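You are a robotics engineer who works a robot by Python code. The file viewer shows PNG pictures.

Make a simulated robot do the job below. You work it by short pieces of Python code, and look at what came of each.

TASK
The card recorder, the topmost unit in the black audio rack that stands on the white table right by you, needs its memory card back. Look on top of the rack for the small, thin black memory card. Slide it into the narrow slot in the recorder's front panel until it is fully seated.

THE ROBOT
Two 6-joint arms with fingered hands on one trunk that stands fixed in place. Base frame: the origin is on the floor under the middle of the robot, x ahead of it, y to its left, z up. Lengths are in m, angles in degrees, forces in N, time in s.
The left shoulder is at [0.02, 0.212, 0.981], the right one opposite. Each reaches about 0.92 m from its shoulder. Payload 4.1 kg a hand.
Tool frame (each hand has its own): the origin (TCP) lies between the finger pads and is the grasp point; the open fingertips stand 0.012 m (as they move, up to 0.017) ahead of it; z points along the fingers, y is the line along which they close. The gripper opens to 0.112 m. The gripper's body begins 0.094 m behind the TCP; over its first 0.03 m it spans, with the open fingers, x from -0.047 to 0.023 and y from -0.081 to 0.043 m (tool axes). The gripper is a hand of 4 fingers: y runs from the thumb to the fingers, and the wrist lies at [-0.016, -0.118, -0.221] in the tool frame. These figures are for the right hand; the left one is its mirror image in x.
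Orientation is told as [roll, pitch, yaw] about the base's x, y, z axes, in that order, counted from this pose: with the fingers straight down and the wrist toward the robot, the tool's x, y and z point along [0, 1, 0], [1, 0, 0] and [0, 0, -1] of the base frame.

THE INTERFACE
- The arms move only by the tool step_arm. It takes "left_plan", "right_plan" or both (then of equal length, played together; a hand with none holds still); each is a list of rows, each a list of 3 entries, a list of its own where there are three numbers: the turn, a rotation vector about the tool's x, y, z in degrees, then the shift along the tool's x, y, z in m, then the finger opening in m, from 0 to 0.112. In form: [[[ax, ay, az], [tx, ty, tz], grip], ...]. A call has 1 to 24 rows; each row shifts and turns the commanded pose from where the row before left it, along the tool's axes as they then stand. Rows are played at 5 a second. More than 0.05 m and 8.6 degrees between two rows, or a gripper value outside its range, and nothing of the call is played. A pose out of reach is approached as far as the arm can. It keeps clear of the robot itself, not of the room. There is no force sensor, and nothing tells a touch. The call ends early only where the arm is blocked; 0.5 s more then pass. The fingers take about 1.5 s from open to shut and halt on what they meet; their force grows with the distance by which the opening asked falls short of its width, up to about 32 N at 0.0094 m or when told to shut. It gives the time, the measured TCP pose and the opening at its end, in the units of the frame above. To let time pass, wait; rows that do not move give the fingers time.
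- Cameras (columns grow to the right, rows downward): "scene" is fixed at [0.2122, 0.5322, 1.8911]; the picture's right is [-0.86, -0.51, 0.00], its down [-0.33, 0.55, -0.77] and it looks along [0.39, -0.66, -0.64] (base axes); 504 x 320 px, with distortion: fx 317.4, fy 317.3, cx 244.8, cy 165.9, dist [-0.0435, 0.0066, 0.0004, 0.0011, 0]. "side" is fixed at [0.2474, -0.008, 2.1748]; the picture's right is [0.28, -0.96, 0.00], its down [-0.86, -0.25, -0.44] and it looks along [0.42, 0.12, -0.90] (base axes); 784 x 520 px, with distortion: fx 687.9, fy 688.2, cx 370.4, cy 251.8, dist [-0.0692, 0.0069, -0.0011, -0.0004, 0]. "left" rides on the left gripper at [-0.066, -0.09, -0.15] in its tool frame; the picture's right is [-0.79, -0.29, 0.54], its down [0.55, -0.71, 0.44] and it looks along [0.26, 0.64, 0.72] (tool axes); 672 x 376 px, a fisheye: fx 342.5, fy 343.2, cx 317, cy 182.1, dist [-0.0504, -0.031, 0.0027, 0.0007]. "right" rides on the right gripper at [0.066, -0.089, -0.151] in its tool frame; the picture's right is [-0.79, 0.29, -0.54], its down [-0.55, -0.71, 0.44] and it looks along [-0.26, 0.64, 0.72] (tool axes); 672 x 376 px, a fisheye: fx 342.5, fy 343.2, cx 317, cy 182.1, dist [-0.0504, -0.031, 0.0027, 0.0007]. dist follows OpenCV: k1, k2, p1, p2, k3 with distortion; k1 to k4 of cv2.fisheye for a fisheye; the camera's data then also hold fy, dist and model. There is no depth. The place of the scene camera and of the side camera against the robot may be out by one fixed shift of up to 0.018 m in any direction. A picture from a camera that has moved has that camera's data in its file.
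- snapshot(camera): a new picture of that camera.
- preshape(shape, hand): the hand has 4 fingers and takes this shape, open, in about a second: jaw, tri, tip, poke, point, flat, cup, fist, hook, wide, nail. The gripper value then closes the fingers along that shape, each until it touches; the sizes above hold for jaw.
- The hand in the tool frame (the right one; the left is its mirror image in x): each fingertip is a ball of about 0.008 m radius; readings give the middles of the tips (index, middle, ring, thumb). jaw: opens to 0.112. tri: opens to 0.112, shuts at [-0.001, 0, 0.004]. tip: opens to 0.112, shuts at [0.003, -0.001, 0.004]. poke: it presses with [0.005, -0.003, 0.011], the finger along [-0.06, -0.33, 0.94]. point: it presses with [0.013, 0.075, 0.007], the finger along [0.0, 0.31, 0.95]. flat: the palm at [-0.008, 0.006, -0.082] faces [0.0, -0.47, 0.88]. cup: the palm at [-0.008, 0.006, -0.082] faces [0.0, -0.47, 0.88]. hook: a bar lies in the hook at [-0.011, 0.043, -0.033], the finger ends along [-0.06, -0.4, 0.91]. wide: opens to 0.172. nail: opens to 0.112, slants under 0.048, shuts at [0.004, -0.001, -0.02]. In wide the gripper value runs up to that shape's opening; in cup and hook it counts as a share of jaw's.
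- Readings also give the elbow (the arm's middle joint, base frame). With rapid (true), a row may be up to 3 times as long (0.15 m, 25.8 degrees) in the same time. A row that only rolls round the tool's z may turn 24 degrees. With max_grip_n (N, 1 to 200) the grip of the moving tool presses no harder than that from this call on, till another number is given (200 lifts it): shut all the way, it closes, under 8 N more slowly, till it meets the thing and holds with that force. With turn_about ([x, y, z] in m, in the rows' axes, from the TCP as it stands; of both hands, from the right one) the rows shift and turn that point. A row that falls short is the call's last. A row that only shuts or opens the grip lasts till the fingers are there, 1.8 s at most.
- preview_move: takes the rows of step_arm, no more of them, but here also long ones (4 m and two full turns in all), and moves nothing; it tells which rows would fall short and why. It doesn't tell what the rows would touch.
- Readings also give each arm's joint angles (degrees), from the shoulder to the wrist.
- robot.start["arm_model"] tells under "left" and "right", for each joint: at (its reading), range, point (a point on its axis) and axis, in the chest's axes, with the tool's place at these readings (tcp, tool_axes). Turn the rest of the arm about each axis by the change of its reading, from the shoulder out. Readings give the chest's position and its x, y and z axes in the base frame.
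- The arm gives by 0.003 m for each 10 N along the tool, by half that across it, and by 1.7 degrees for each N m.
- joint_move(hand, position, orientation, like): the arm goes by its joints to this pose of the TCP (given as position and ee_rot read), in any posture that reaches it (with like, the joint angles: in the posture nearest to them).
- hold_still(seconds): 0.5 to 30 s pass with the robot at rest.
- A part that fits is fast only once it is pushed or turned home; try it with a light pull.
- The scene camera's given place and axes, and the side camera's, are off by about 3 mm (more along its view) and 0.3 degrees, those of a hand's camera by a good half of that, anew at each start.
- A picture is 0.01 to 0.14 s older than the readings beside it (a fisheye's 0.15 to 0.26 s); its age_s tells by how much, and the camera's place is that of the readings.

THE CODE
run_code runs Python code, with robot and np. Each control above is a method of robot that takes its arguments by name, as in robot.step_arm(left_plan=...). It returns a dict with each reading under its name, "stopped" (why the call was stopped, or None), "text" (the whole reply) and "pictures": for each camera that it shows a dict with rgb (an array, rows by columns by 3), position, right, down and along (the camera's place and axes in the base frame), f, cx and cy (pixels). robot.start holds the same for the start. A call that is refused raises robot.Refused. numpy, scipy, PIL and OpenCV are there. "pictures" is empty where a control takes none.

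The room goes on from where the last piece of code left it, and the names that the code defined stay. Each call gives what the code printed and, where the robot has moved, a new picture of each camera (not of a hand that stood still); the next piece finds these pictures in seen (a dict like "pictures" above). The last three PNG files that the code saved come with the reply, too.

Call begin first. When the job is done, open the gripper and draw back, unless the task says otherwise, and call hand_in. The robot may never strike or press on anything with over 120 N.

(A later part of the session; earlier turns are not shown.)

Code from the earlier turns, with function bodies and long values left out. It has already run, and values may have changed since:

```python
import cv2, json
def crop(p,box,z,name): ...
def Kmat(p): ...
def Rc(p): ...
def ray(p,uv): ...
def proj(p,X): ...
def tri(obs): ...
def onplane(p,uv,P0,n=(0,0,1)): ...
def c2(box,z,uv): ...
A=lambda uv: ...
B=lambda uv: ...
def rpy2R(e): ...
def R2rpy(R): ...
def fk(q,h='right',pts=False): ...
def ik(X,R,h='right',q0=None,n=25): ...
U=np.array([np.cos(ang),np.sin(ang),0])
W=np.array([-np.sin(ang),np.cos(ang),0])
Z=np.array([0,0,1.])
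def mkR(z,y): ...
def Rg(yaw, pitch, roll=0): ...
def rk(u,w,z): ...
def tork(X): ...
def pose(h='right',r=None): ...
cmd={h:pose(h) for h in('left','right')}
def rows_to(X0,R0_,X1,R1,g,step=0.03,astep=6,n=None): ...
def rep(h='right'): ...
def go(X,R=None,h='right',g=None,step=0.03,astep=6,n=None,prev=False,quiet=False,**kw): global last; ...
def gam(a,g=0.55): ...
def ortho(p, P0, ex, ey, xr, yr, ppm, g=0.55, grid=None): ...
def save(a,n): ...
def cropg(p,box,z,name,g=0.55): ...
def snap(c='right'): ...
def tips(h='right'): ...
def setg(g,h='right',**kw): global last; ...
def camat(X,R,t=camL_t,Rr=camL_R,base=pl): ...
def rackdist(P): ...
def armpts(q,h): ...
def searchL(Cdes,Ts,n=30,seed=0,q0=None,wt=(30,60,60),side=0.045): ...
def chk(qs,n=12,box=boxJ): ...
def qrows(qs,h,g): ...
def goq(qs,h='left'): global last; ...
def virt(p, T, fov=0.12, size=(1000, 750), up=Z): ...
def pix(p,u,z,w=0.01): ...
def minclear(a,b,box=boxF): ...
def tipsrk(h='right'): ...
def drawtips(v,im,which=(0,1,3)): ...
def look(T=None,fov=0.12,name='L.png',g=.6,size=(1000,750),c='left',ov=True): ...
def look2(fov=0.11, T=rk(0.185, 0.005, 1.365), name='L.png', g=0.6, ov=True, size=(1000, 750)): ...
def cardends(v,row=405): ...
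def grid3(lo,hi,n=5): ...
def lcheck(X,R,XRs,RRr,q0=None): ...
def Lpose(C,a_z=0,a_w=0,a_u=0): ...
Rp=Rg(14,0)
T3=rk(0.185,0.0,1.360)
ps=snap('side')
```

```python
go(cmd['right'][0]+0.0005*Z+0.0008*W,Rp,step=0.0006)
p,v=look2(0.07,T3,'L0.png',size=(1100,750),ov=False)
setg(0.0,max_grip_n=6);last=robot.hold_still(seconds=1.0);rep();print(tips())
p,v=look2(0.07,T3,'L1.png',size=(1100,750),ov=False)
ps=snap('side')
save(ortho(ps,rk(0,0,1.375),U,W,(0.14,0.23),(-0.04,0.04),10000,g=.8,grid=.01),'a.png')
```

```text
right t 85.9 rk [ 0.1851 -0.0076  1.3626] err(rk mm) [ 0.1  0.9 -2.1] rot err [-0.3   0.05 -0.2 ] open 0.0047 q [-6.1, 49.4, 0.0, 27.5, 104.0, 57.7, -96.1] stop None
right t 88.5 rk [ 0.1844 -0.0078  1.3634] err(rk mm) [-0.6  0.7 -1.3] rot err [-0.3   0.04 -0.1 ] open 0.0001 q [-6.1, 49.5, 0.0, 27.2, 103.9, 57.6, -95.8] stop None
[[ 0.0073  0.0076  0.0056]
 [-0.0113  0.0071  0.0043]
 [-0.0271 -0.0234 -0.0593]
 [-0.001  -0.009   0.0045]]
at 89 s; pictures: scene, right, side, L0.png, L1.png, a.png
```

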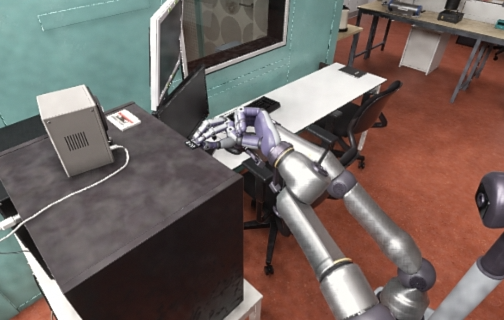

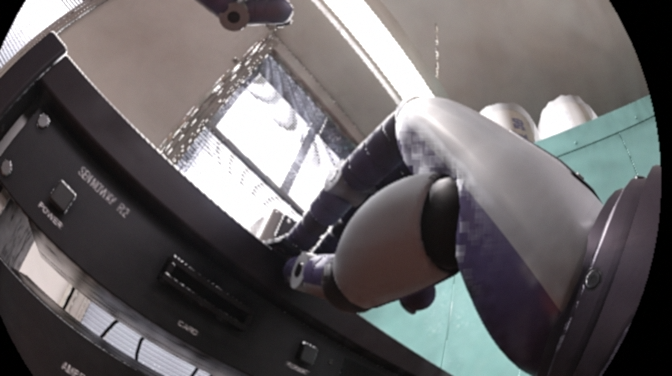

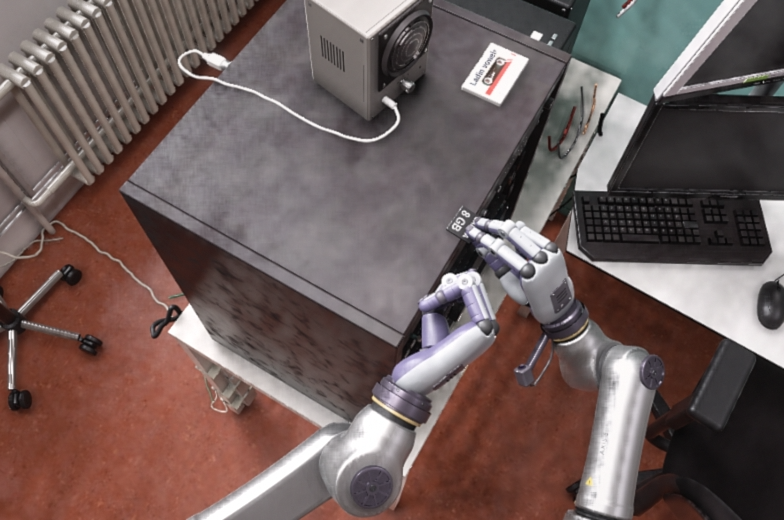

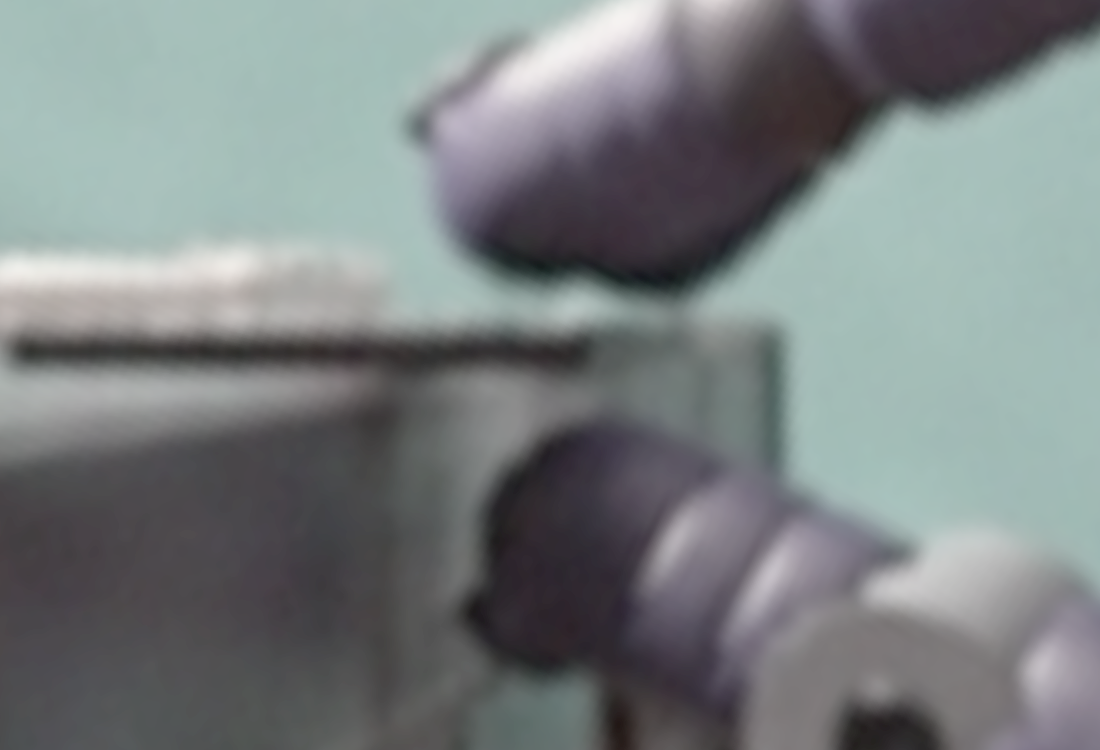

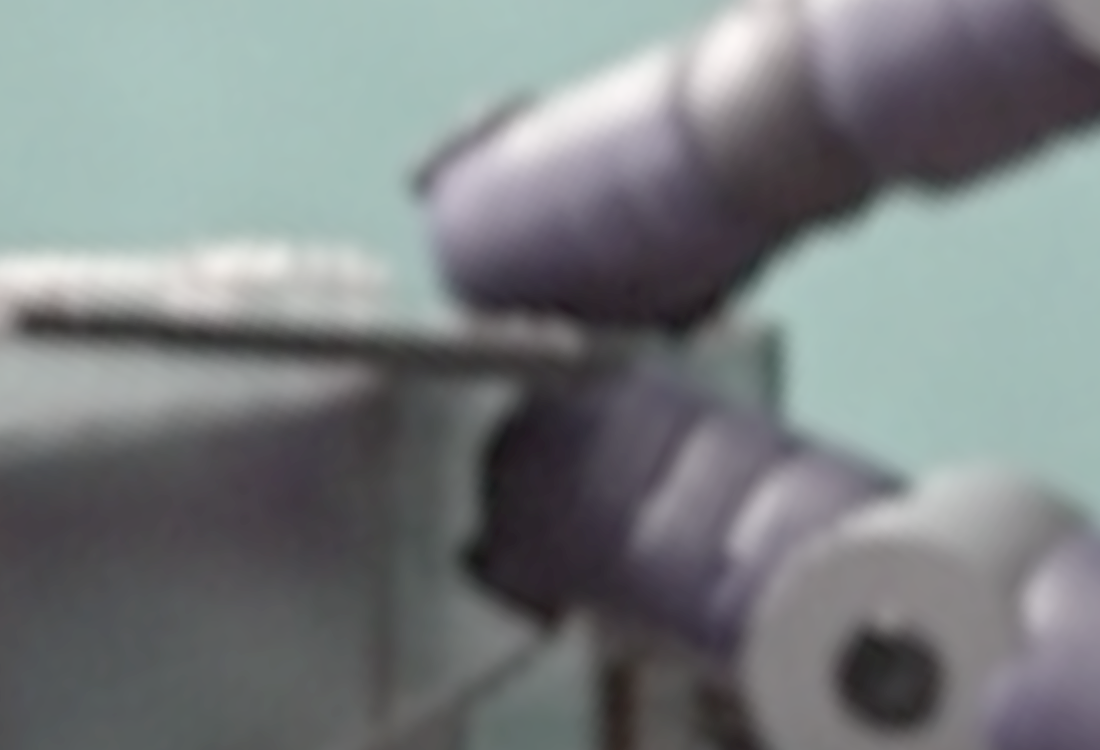

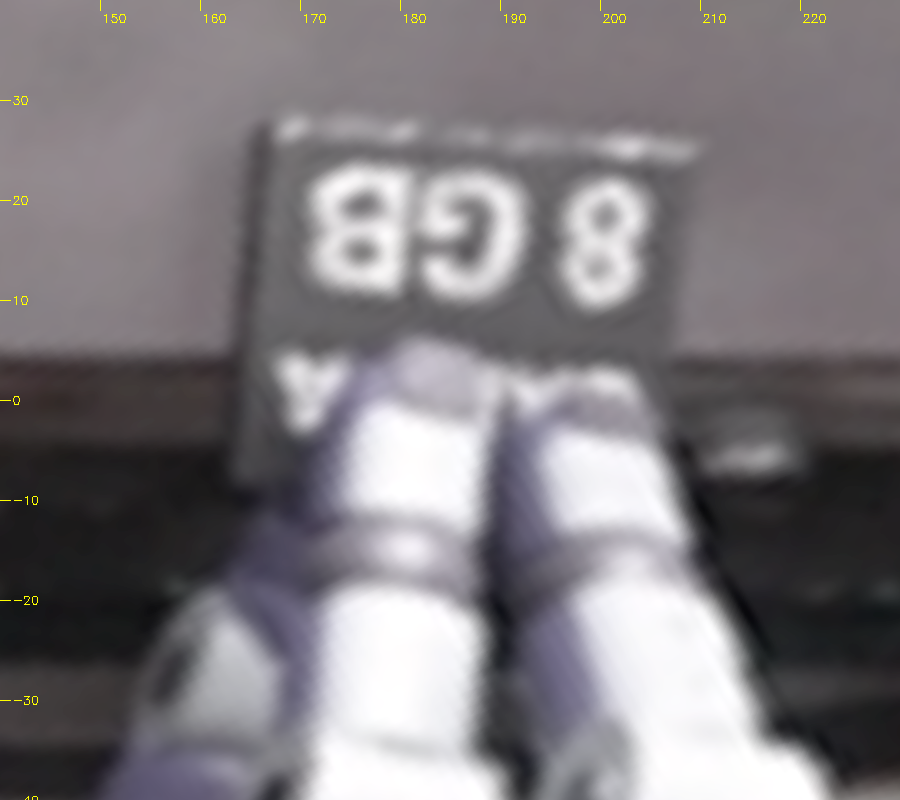

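```python
go(cmd['right'][0]+0.001*Z,Rp,step=0.0005)
p,v=look2(0.07,T3,'L0.png',size=(1100,750),ov=False)
go(cmd['right'][0]-0.0022*W,Rp,step=0.0005);print(tips())
p,v=look2(0.07,T3,'L1.png',size=(1100,750),ov=False)
ps=snap('side')
save(ortho(ps,rk(0,0,1.375),U,W,(0.14,0.23),(-0.04,0.04),10000,g=.8,grid=.01),'a.png')
```

```text
right t 90.1 rk [ 0.1846 -0.0076  1.3633] err(rk mm) [-0.4  0.9 -2.4] rot err [-0.19  0.06 -0.3 ] open 0.0001 q [-6.1, 49.5, 0.0, 26.9, 103.7, 57.5, -95.5] stop None
right t 91.7 rk [ 0.185  -0.0079  1.3642] err(rk mm) [-0.   2.8 -1.4] rot err [-0.19  0.05 -0.2 ] open 0.0001 q [-6.0, 49.7, 0.0, 26.5, 103.6, 57.5, -95.2] stop None
[[ 0.0073  0.0076  0.0056]
 [-0.0113  0.0071  0.0043]
 [-0.0271 -0.0234 -0.0593]
 [ 0.0001 -0.0089  0.0028]]
at 93 s; pictures: scene, side, L0.png, L1.png, a.png
```

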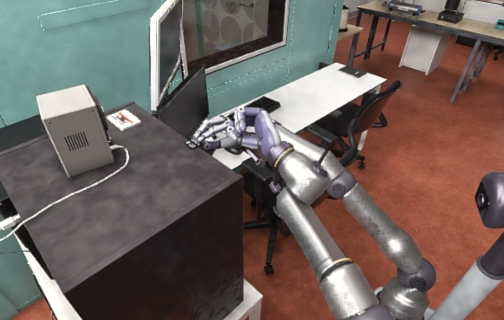

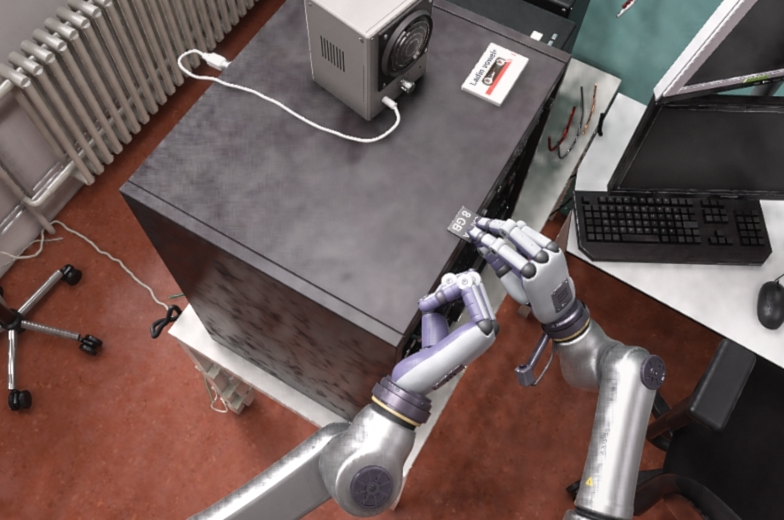

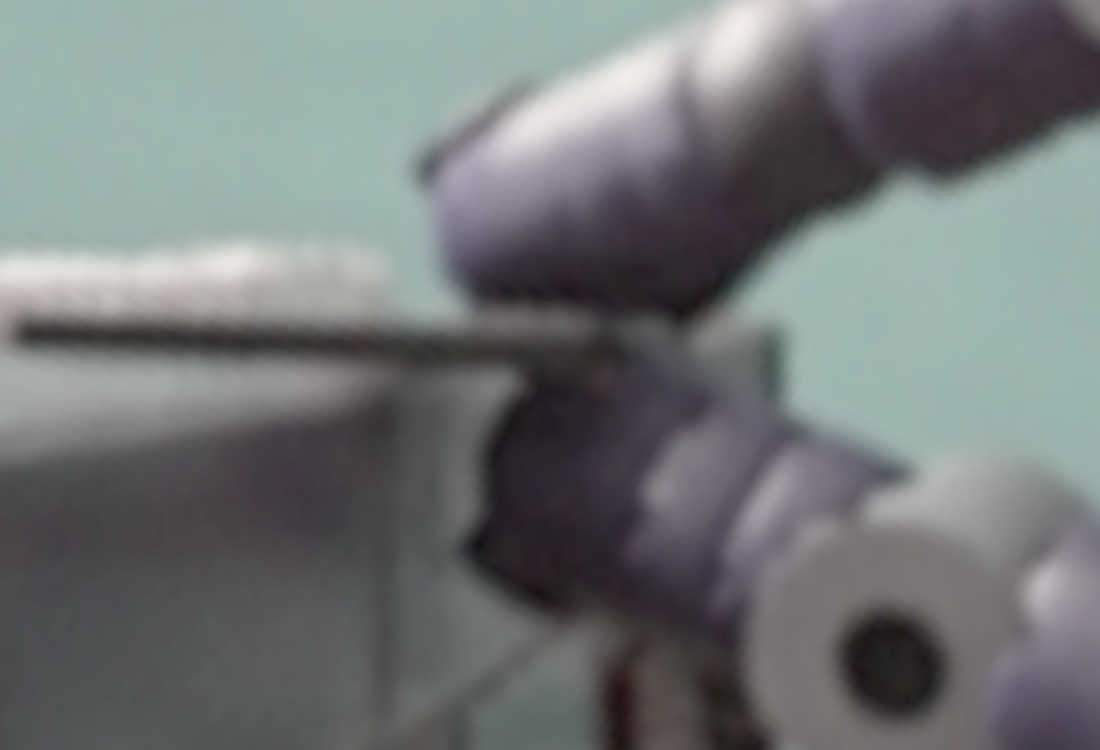

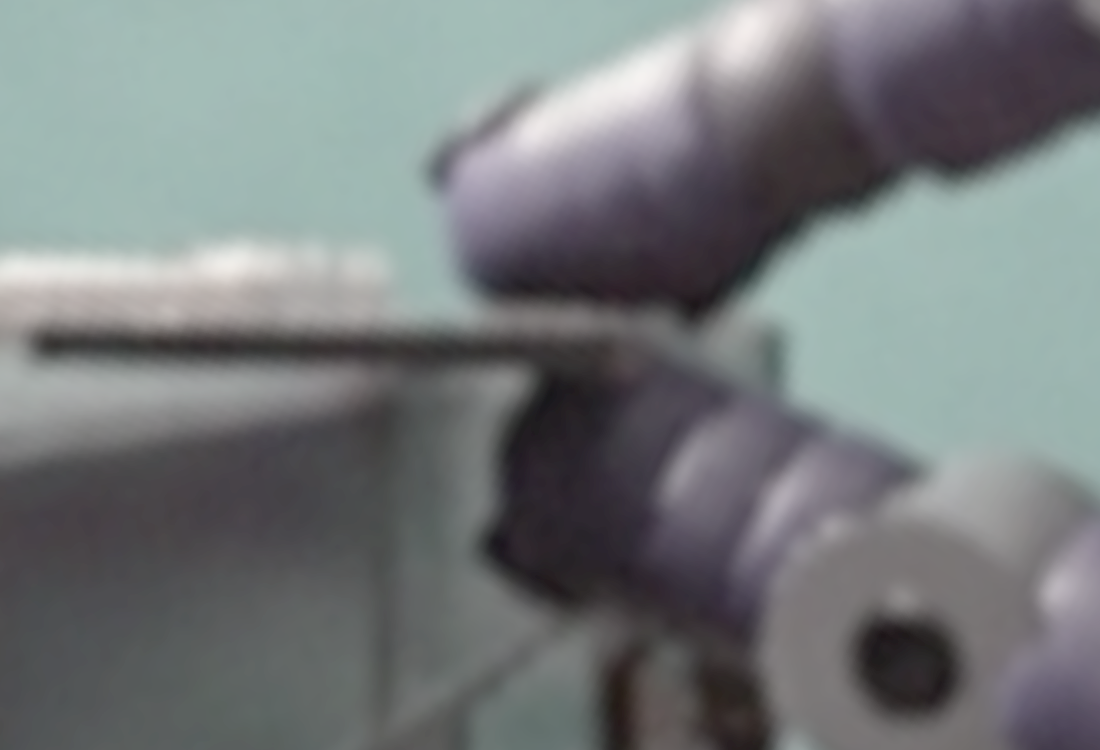

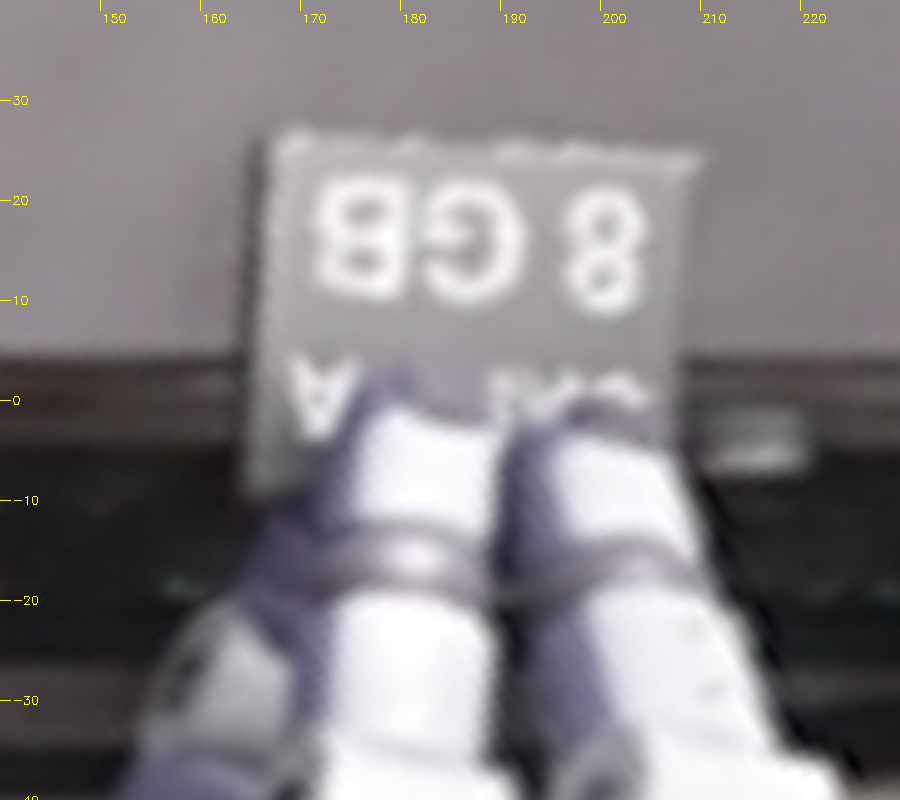

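```python
go(cmd['right'][0]-0.0022*W,Rp,step=0.0005)
p,v=look2(0.07,T3,'L0.png',size=(1100,750),ov=False)
setg(0.0075);last=robot.hold_still(seconds=0.5);rep();print(tips())
p,v=look2(0.07,T3,'L1.png',size=(1100,750),ov=False)
ps=snap('side')
save(ortho(ps,rk(0,0,1.375),U,W,(0.14,0.23),(-0.04,0.04),10000,g=.8,grid=.01),'a.png')
```

```text
right t 93.9 rk [ 0.184  -0.0116  1.3646] err(rk mm) [-1.   1.3 -1. ] rot err [-0.3   0.03 -0.2 ] open 0.0001 q [-5.8, 49.2, 0.0, 27.4, 103.8, 57.9, -95.6] stop None
right t 96.3 rk [ 0.1841 -0.0116  1.3646] err(rk mm) [-0.9  1.3 -1. ] rot err [-0.2   0.04 -0.2 ] open 0.0067 q [-5.8, 49.2, 0.0, 27.4, 103.8, 57.9, -95.6] stop None
[[ 0.0068  0.0125  0.0052]
 [-0.0107  0.0111  0.0047]
 [-0.027  -0.0212 -0.0448]
 [ 0.0003 -0.0136  0.004 ]]
at 97 s; pictures: scene, right, side, L0.png, L1.png, a.png
```

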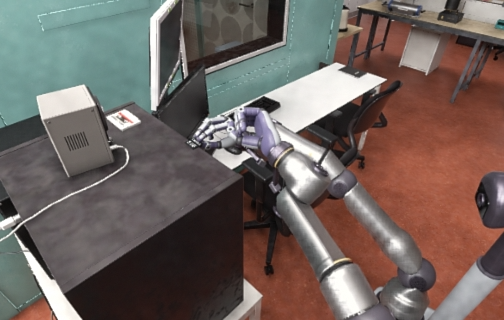

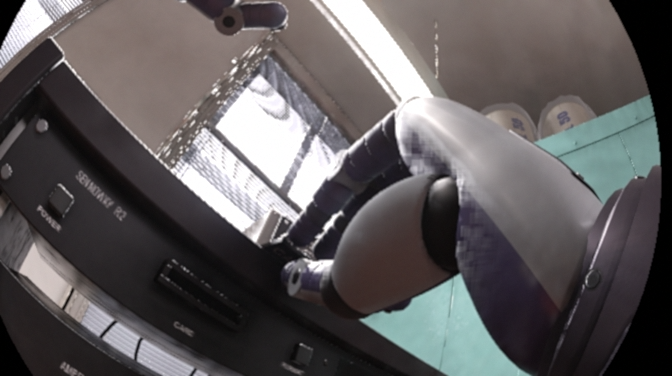

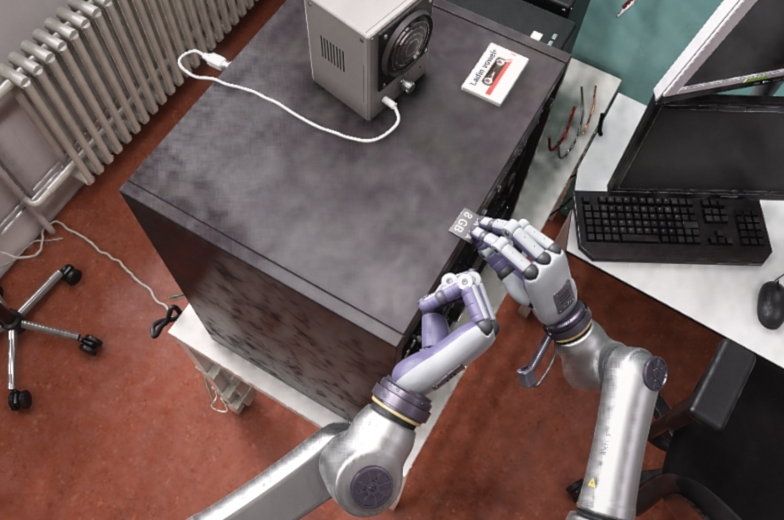

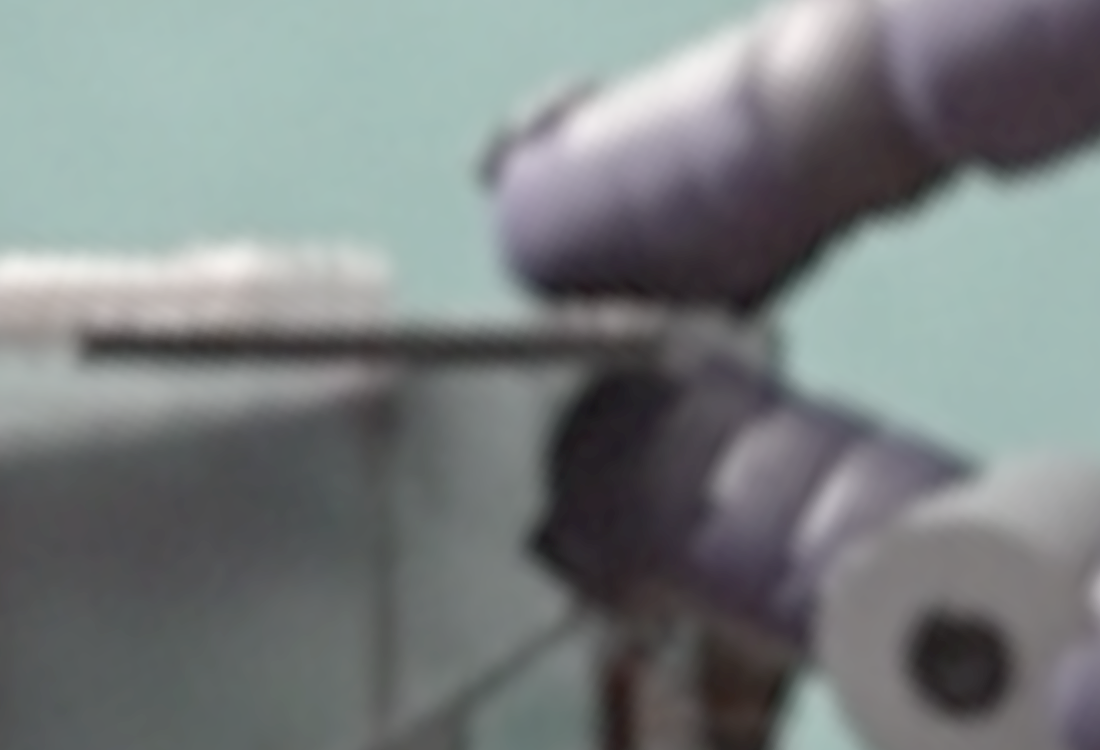

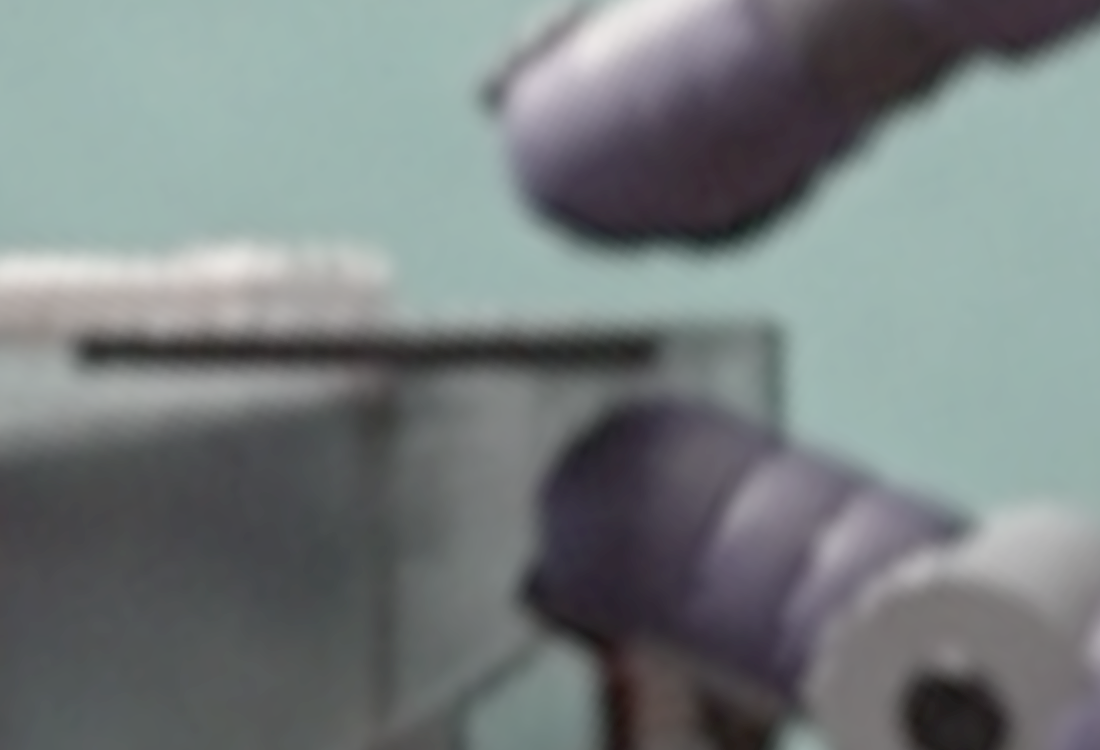

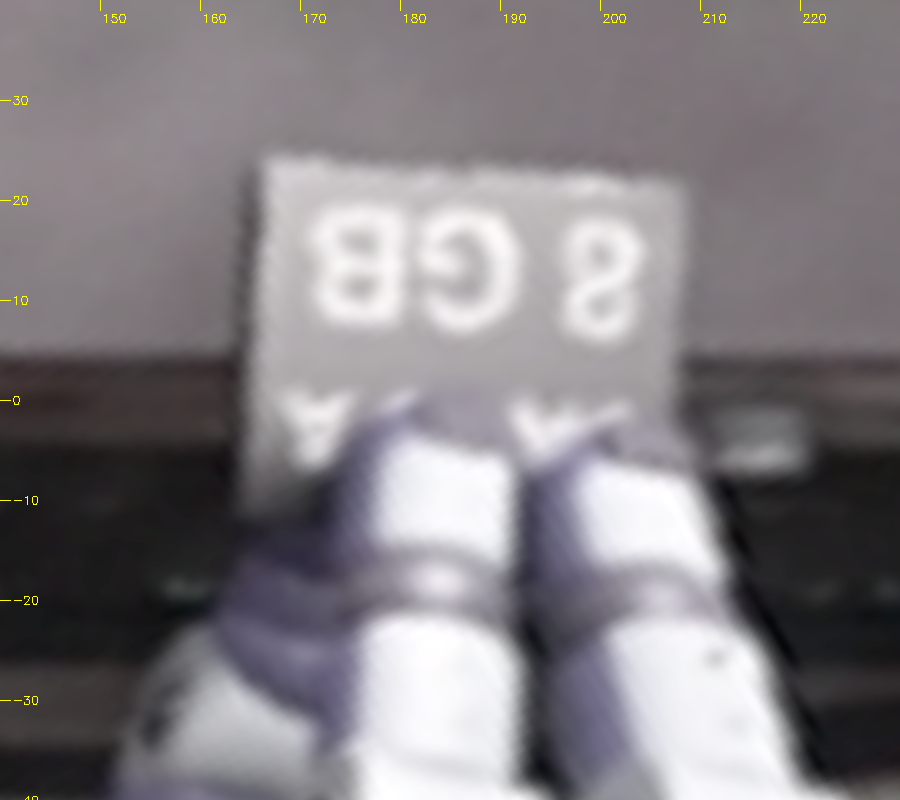

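```python
go(cmd['right'][0]+0.0033*W-0.0003*Z,Rp,step=0.0005)
p,v=look2(0.07,T3,'L0.png',size=(1100,750),ov=False)
```

```text
right t 99.0 rk [ 0.1862 -0.0083  1.3649] err(rk mm) [ 1.2  1.3 -0.5] rot err [-0.28  0.11 -0.2 ] open 0.0067 q [-6.1, 49.8, 0.0, 26.4, 103.5, 57.4, -95.2] stop None
at 100 s; pictures: scene, right, side, L0.png
```

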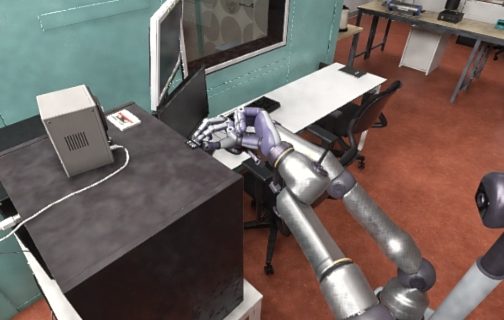

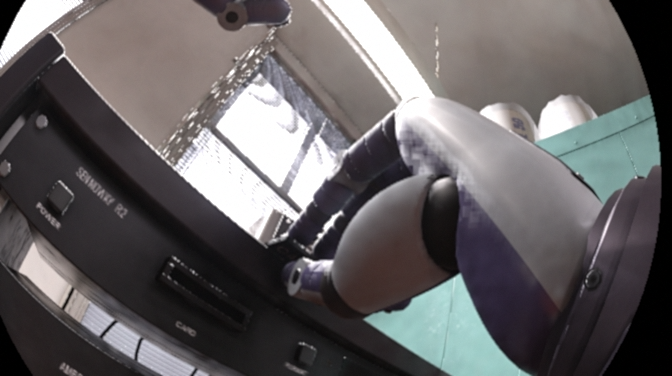

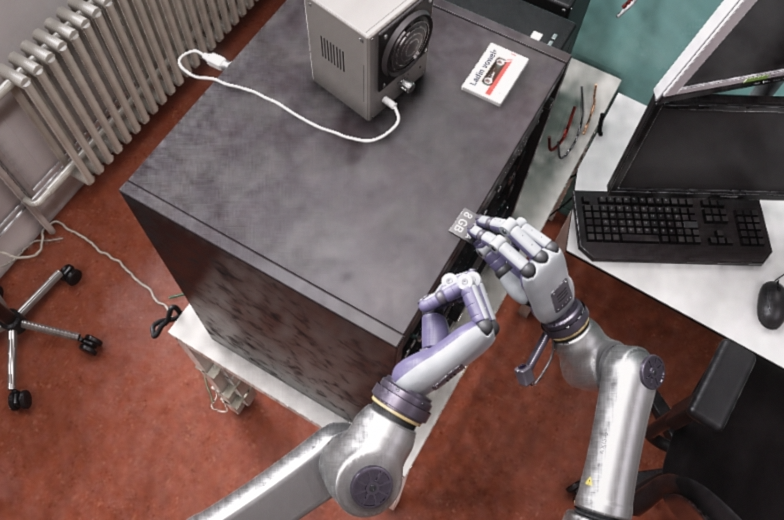

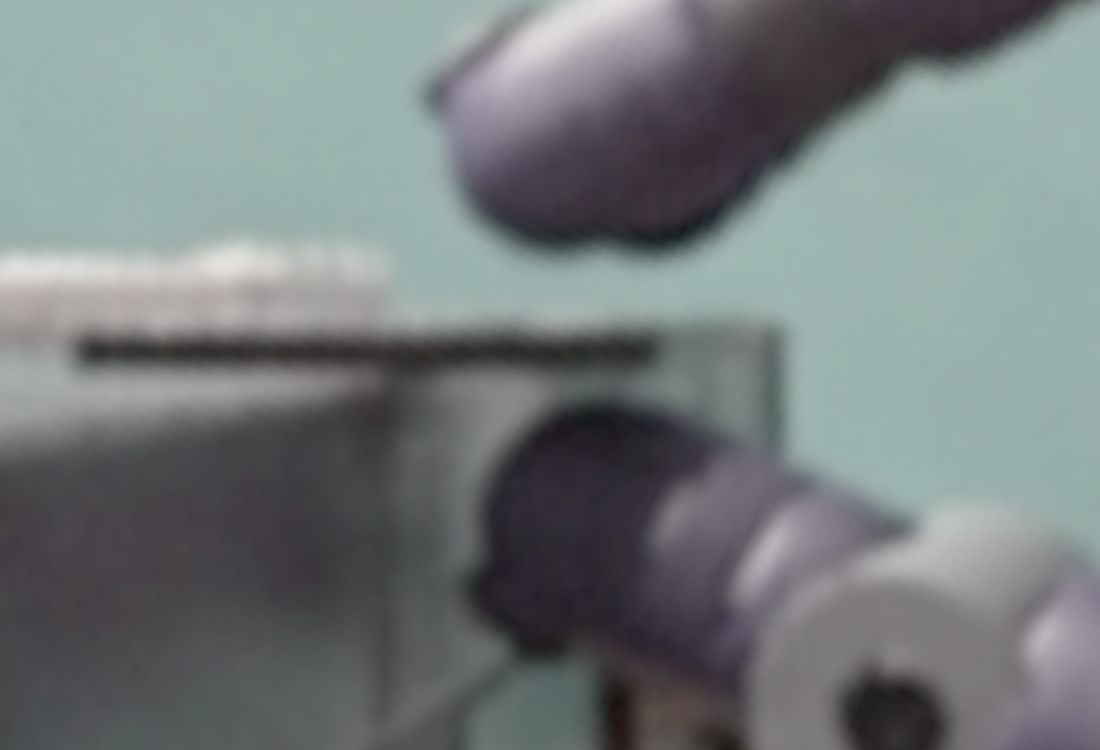

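```python
setg(0.0,max_grip_n=6);last=robot.hold_still(seconds=1.0);rep();print(tips())
p,v=look2(0.07,T3,'L0.png',size=(1100,750),ov=False)
go(cmd['right'][0]+0.005*Z-0.001*W,Rp,step=0.001)
last=robot.hold_still(seconds=2.0);print(tips())
p,v=look2(0.07,T3,'L1.png',size=(1100,750),ov=False)
ps=snap('side')
save(ortho(ps,rk(0,0,1.380),U,W,(0.14,0.23),(-0.04,0.04),10000,g=.8,grid=.01),'a.png')
```

```text
right t 101.4 rk [ 0.1861 -0.0082  1.3652] err(rk mm) [ 1.1  1.4 -0.2] rot err [-0.3   0.04 -0.4 ] open 0.0021 q [-6.1, 49.8, 0.0, 26.4, 103.6, 57.5, -95.2] stop None
[[ 0.0067  0.0075  0.0042]
 [-0.0104  0.0074  0.0044]
 [-0.0276 -0.0243 -0.063 ]
 [ 0.0001 -0.0096  0.003 ]]
right t 103.4 rk [ 0.1851 -0.0086  1.3686] err(rk mm) [ 0.1  2.  -1.7] rot err [-0.3   0.02 -0.4 ] open 0.0018 q [-6.2, 49.7, 0.0, 25.6, 103.0, 57.1, -94.3] stop None
[[ 0.0067  0.0075  0.0042]
 [-0.0104  0.0074  0.0044]
 [-0.0276 -0.0243 -0.063 ]
 [ 0.0001 -0.0096  0.003 ]]
at 106 s; pictures: scene, right, side, L0.png, L1.png, a.png
```

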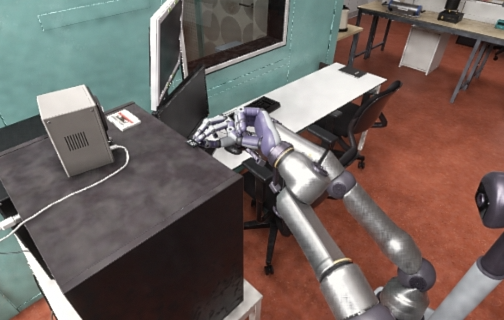

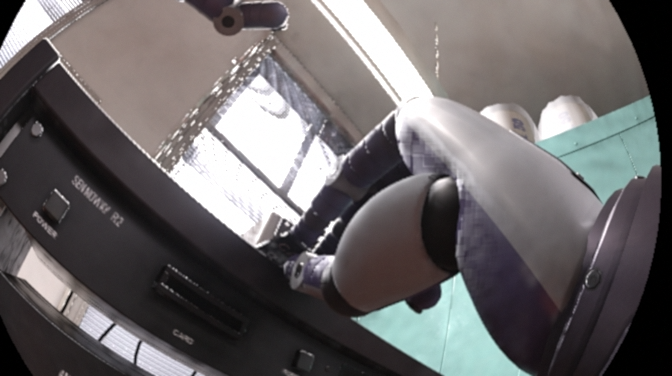

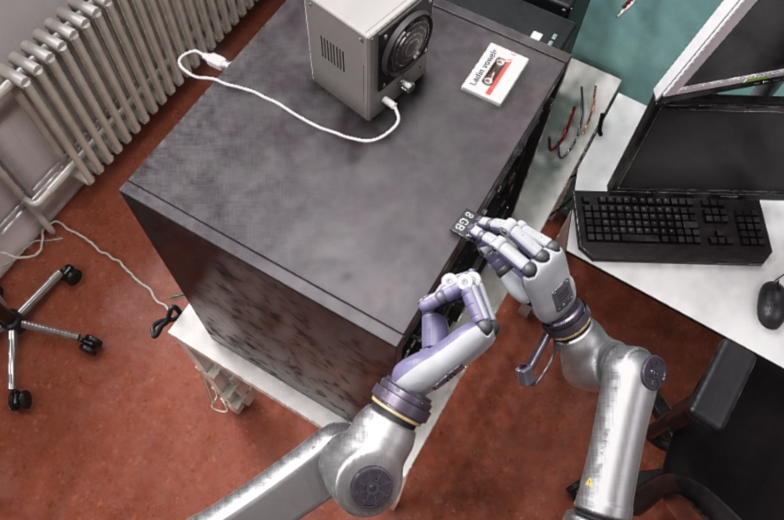

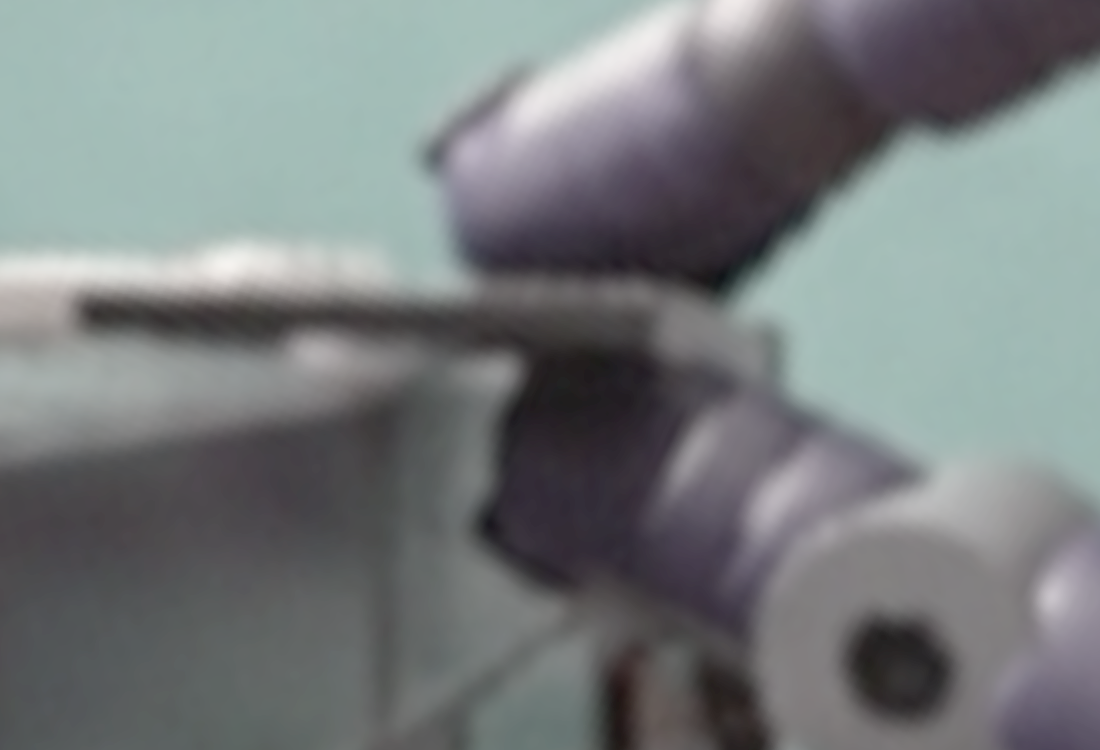

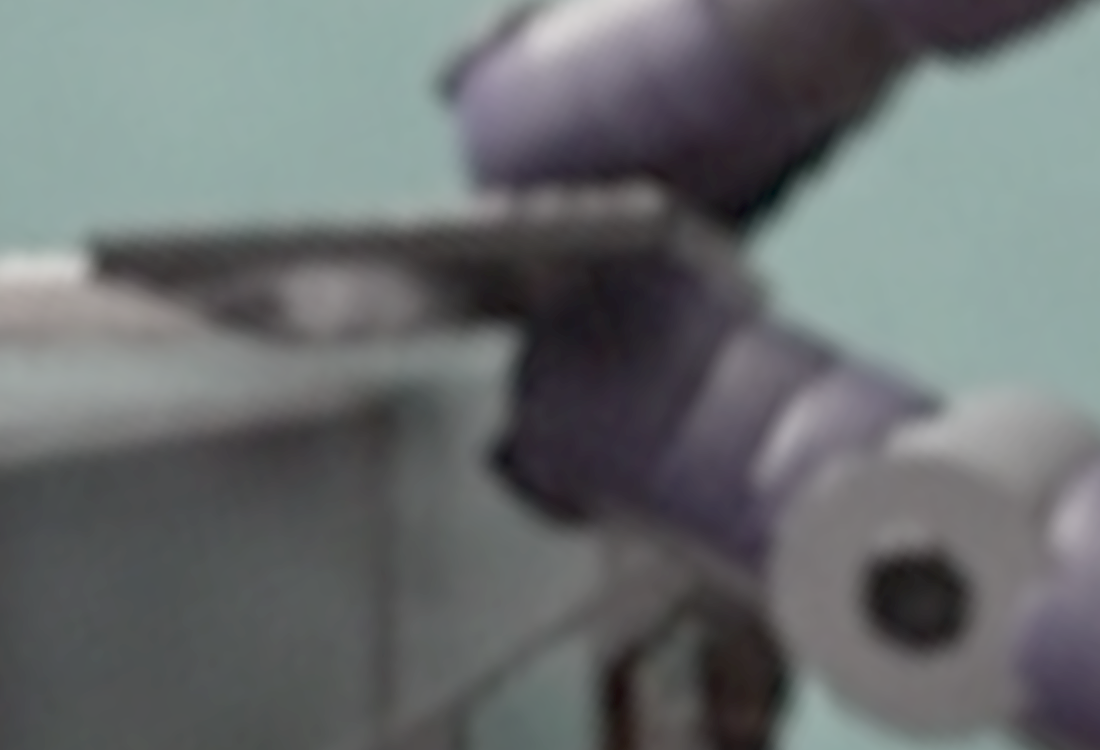

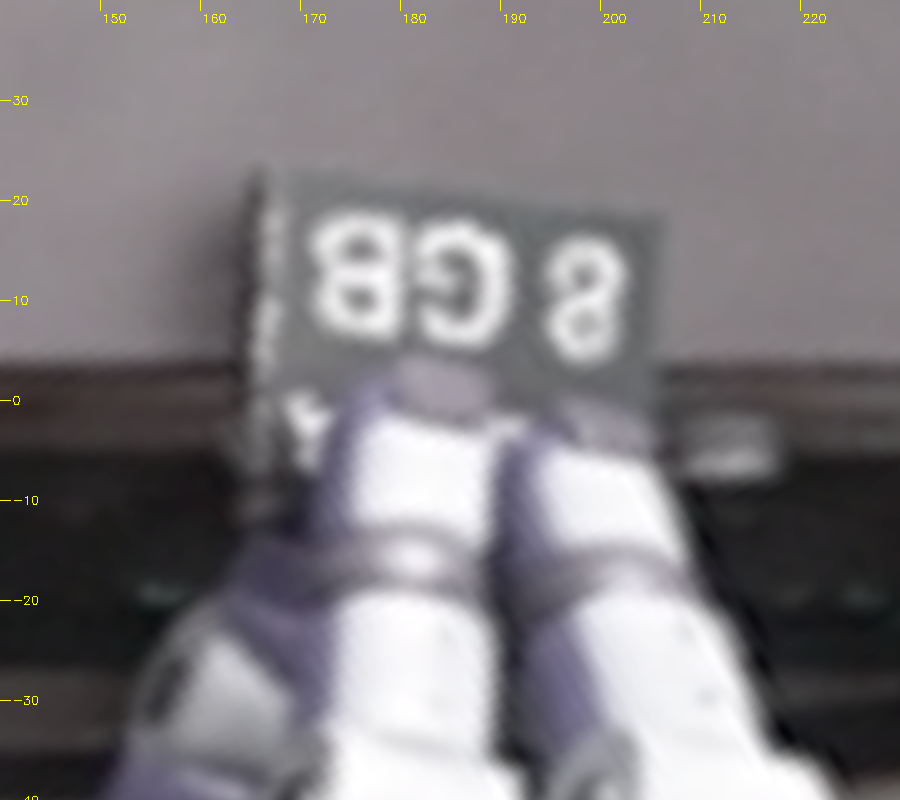

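```python
go(cmd['right'][0]+0.005*Z,Rp,step=0.001)
T4=rk(0.185,0.0,1.368)
p,v=look2(0.07,T4,'L0.png',size=(1100,600),ov=False)
last=robot.hold_still(seconds=5.0);rep();print(tips())
p,v=look2(0.07,T4,'L1.png',size=(1100,600),ov=False)
save(gam(virt(snap(),rk(0.185,0.005,1.370),0.08)['rgb'],.55),'R0.png')
```

```text
right t 107.6 rk [ 0.1851 -0.0088  1.374 ] err(rk mm) [ 0.1  1.8 -1.3] rot err [-0.3   0.04 -0.4 ] open 0.0021 q [-6.5, 50.0, 0.0, 23.8, 102.1, 56.6, -92.7] stop None
right t 113.1 rk [ 0.1851 -0.0088  1.3739] err(rk mm) [ 0.1  1.8 -1.4] rot err [-0.29  0.06 -0.2 ] open 0.0008 q [-6.5, 50.0, 0.0, 23.9, 102.1, 56.6, -92.7] stop None
[[ 0.007   0.0085  0.004 ]
 [-0.0104  0.0074  0.0044]
 [-0.027  -0.0242 -0.0629]
 [ 0.     -0.0082  0.0031]]
at 114 s; pictures: scene, right, side, L0.png, L1.png, R0.png
```

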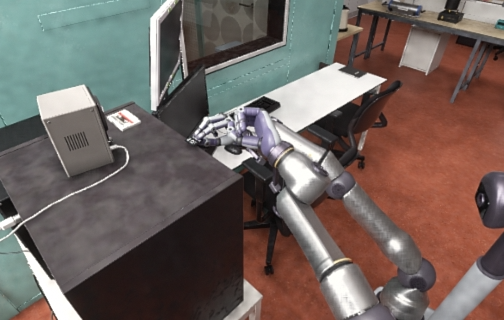

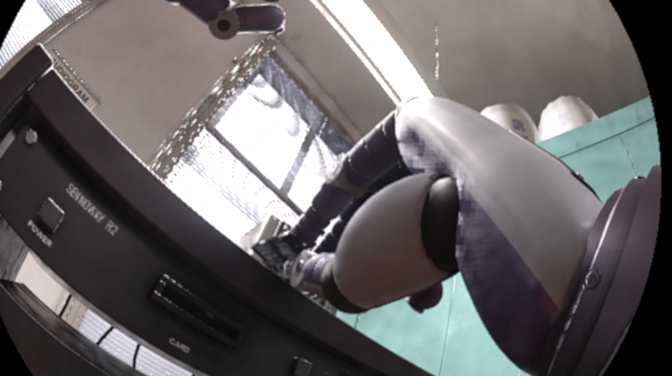

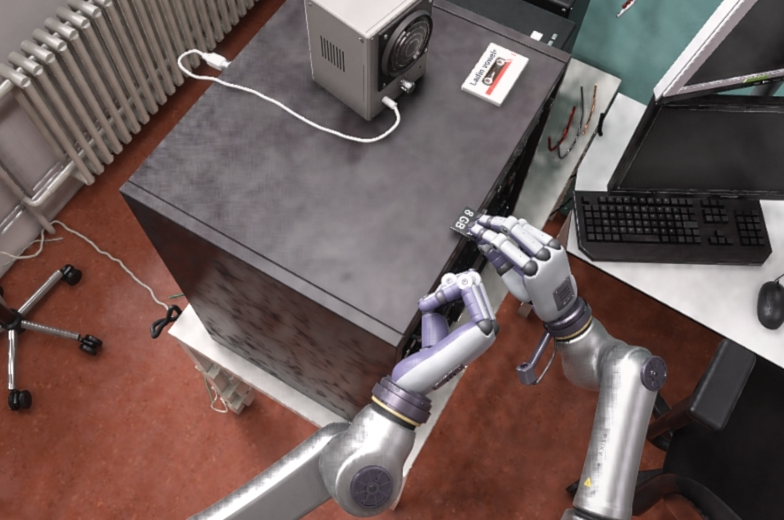

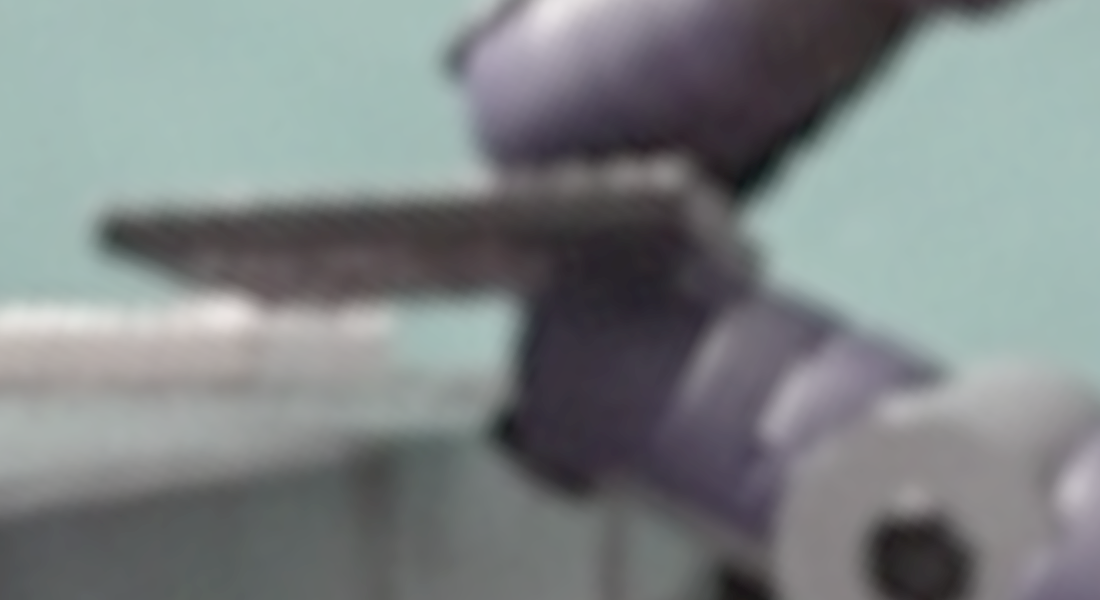

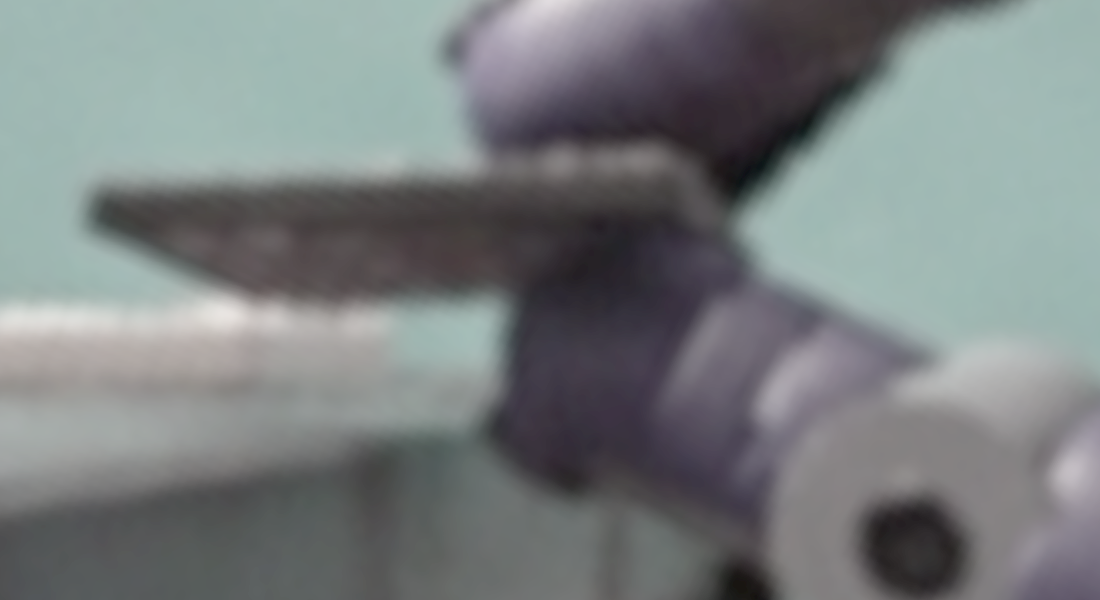

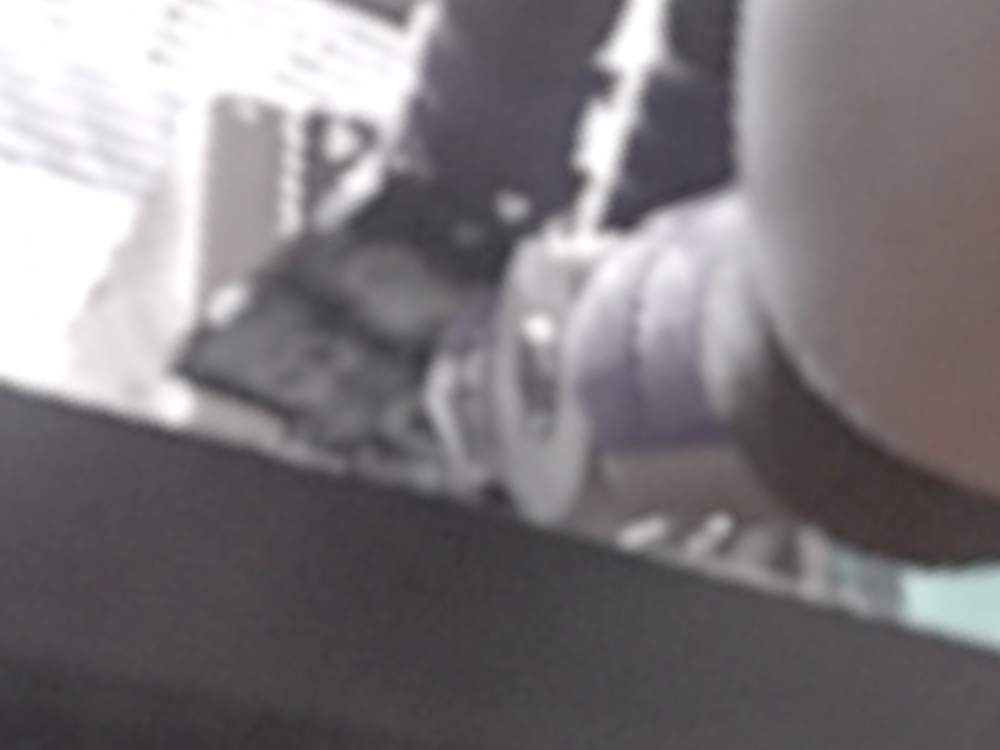

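```python
ims=[]
for k in range(6):
    last=robot.hold_still(seconds=1.5)
    p,v=look2(0.07,T4,'L1.png',size=(700,260),ov=False);im=gam(v['rgb'],.6)
    for y in range(50,260,50): cv2.line(im,(0,y),(700,y),(255,255,0),1)
    ims.append(im);print(last['clock'],last['right_opening'],tips().tolist())
save(np.vstack([np.hstack(ims[i:i+2]) for i in (0,2,4)]),'L1.png')
```

```text
115.6 0.0008 [[0.007, 0.0085, 0.004], [-0.0104, 0.0074, 0.0044], [-0.027, -0.0242, -0.0629], [0.0, -0.0082, 0.0031]]
117.7 0.0008 [[0.007, 0.0085, 0.004], [-0.0104, 0.0074, 0.0044], [-0.027, -0.0242, -0.0629], [0.0, -0.0082, 0.0031]]
119.7 0.0003 [[0.0067, 0.0092, 0.0057], [-0.0104, 0.0074, 0.0044], [-0.027, -0.0242, -0.0629], [0.0, -0.0082, 0.0031]]
121.7 0.0003 [[0.0067, 0.0085, 0.0046], [-0.0104, 0.0074, 0.0044], [-0.027, -0.0242, -0.0629], [0.0, -0.0082, 0.0031]]
123.7 0.0003 [[0.0067, 0.0085, 0.0046], [-0.0104, 0.0074, 0.0044], [-0.027, -0.0242, -0.0629], [0.0, -0.0082, 0.0031]]
125.7 0.0003 [[0.0067, 0.0085, 0.0046], [-0.0104, 0.0074, 0.0044], [-0.027, -0.0242, -0.0629], [0.0, -0.0082, 0.0031]]
at 126 s; pictures: scene, side, L1.png
```

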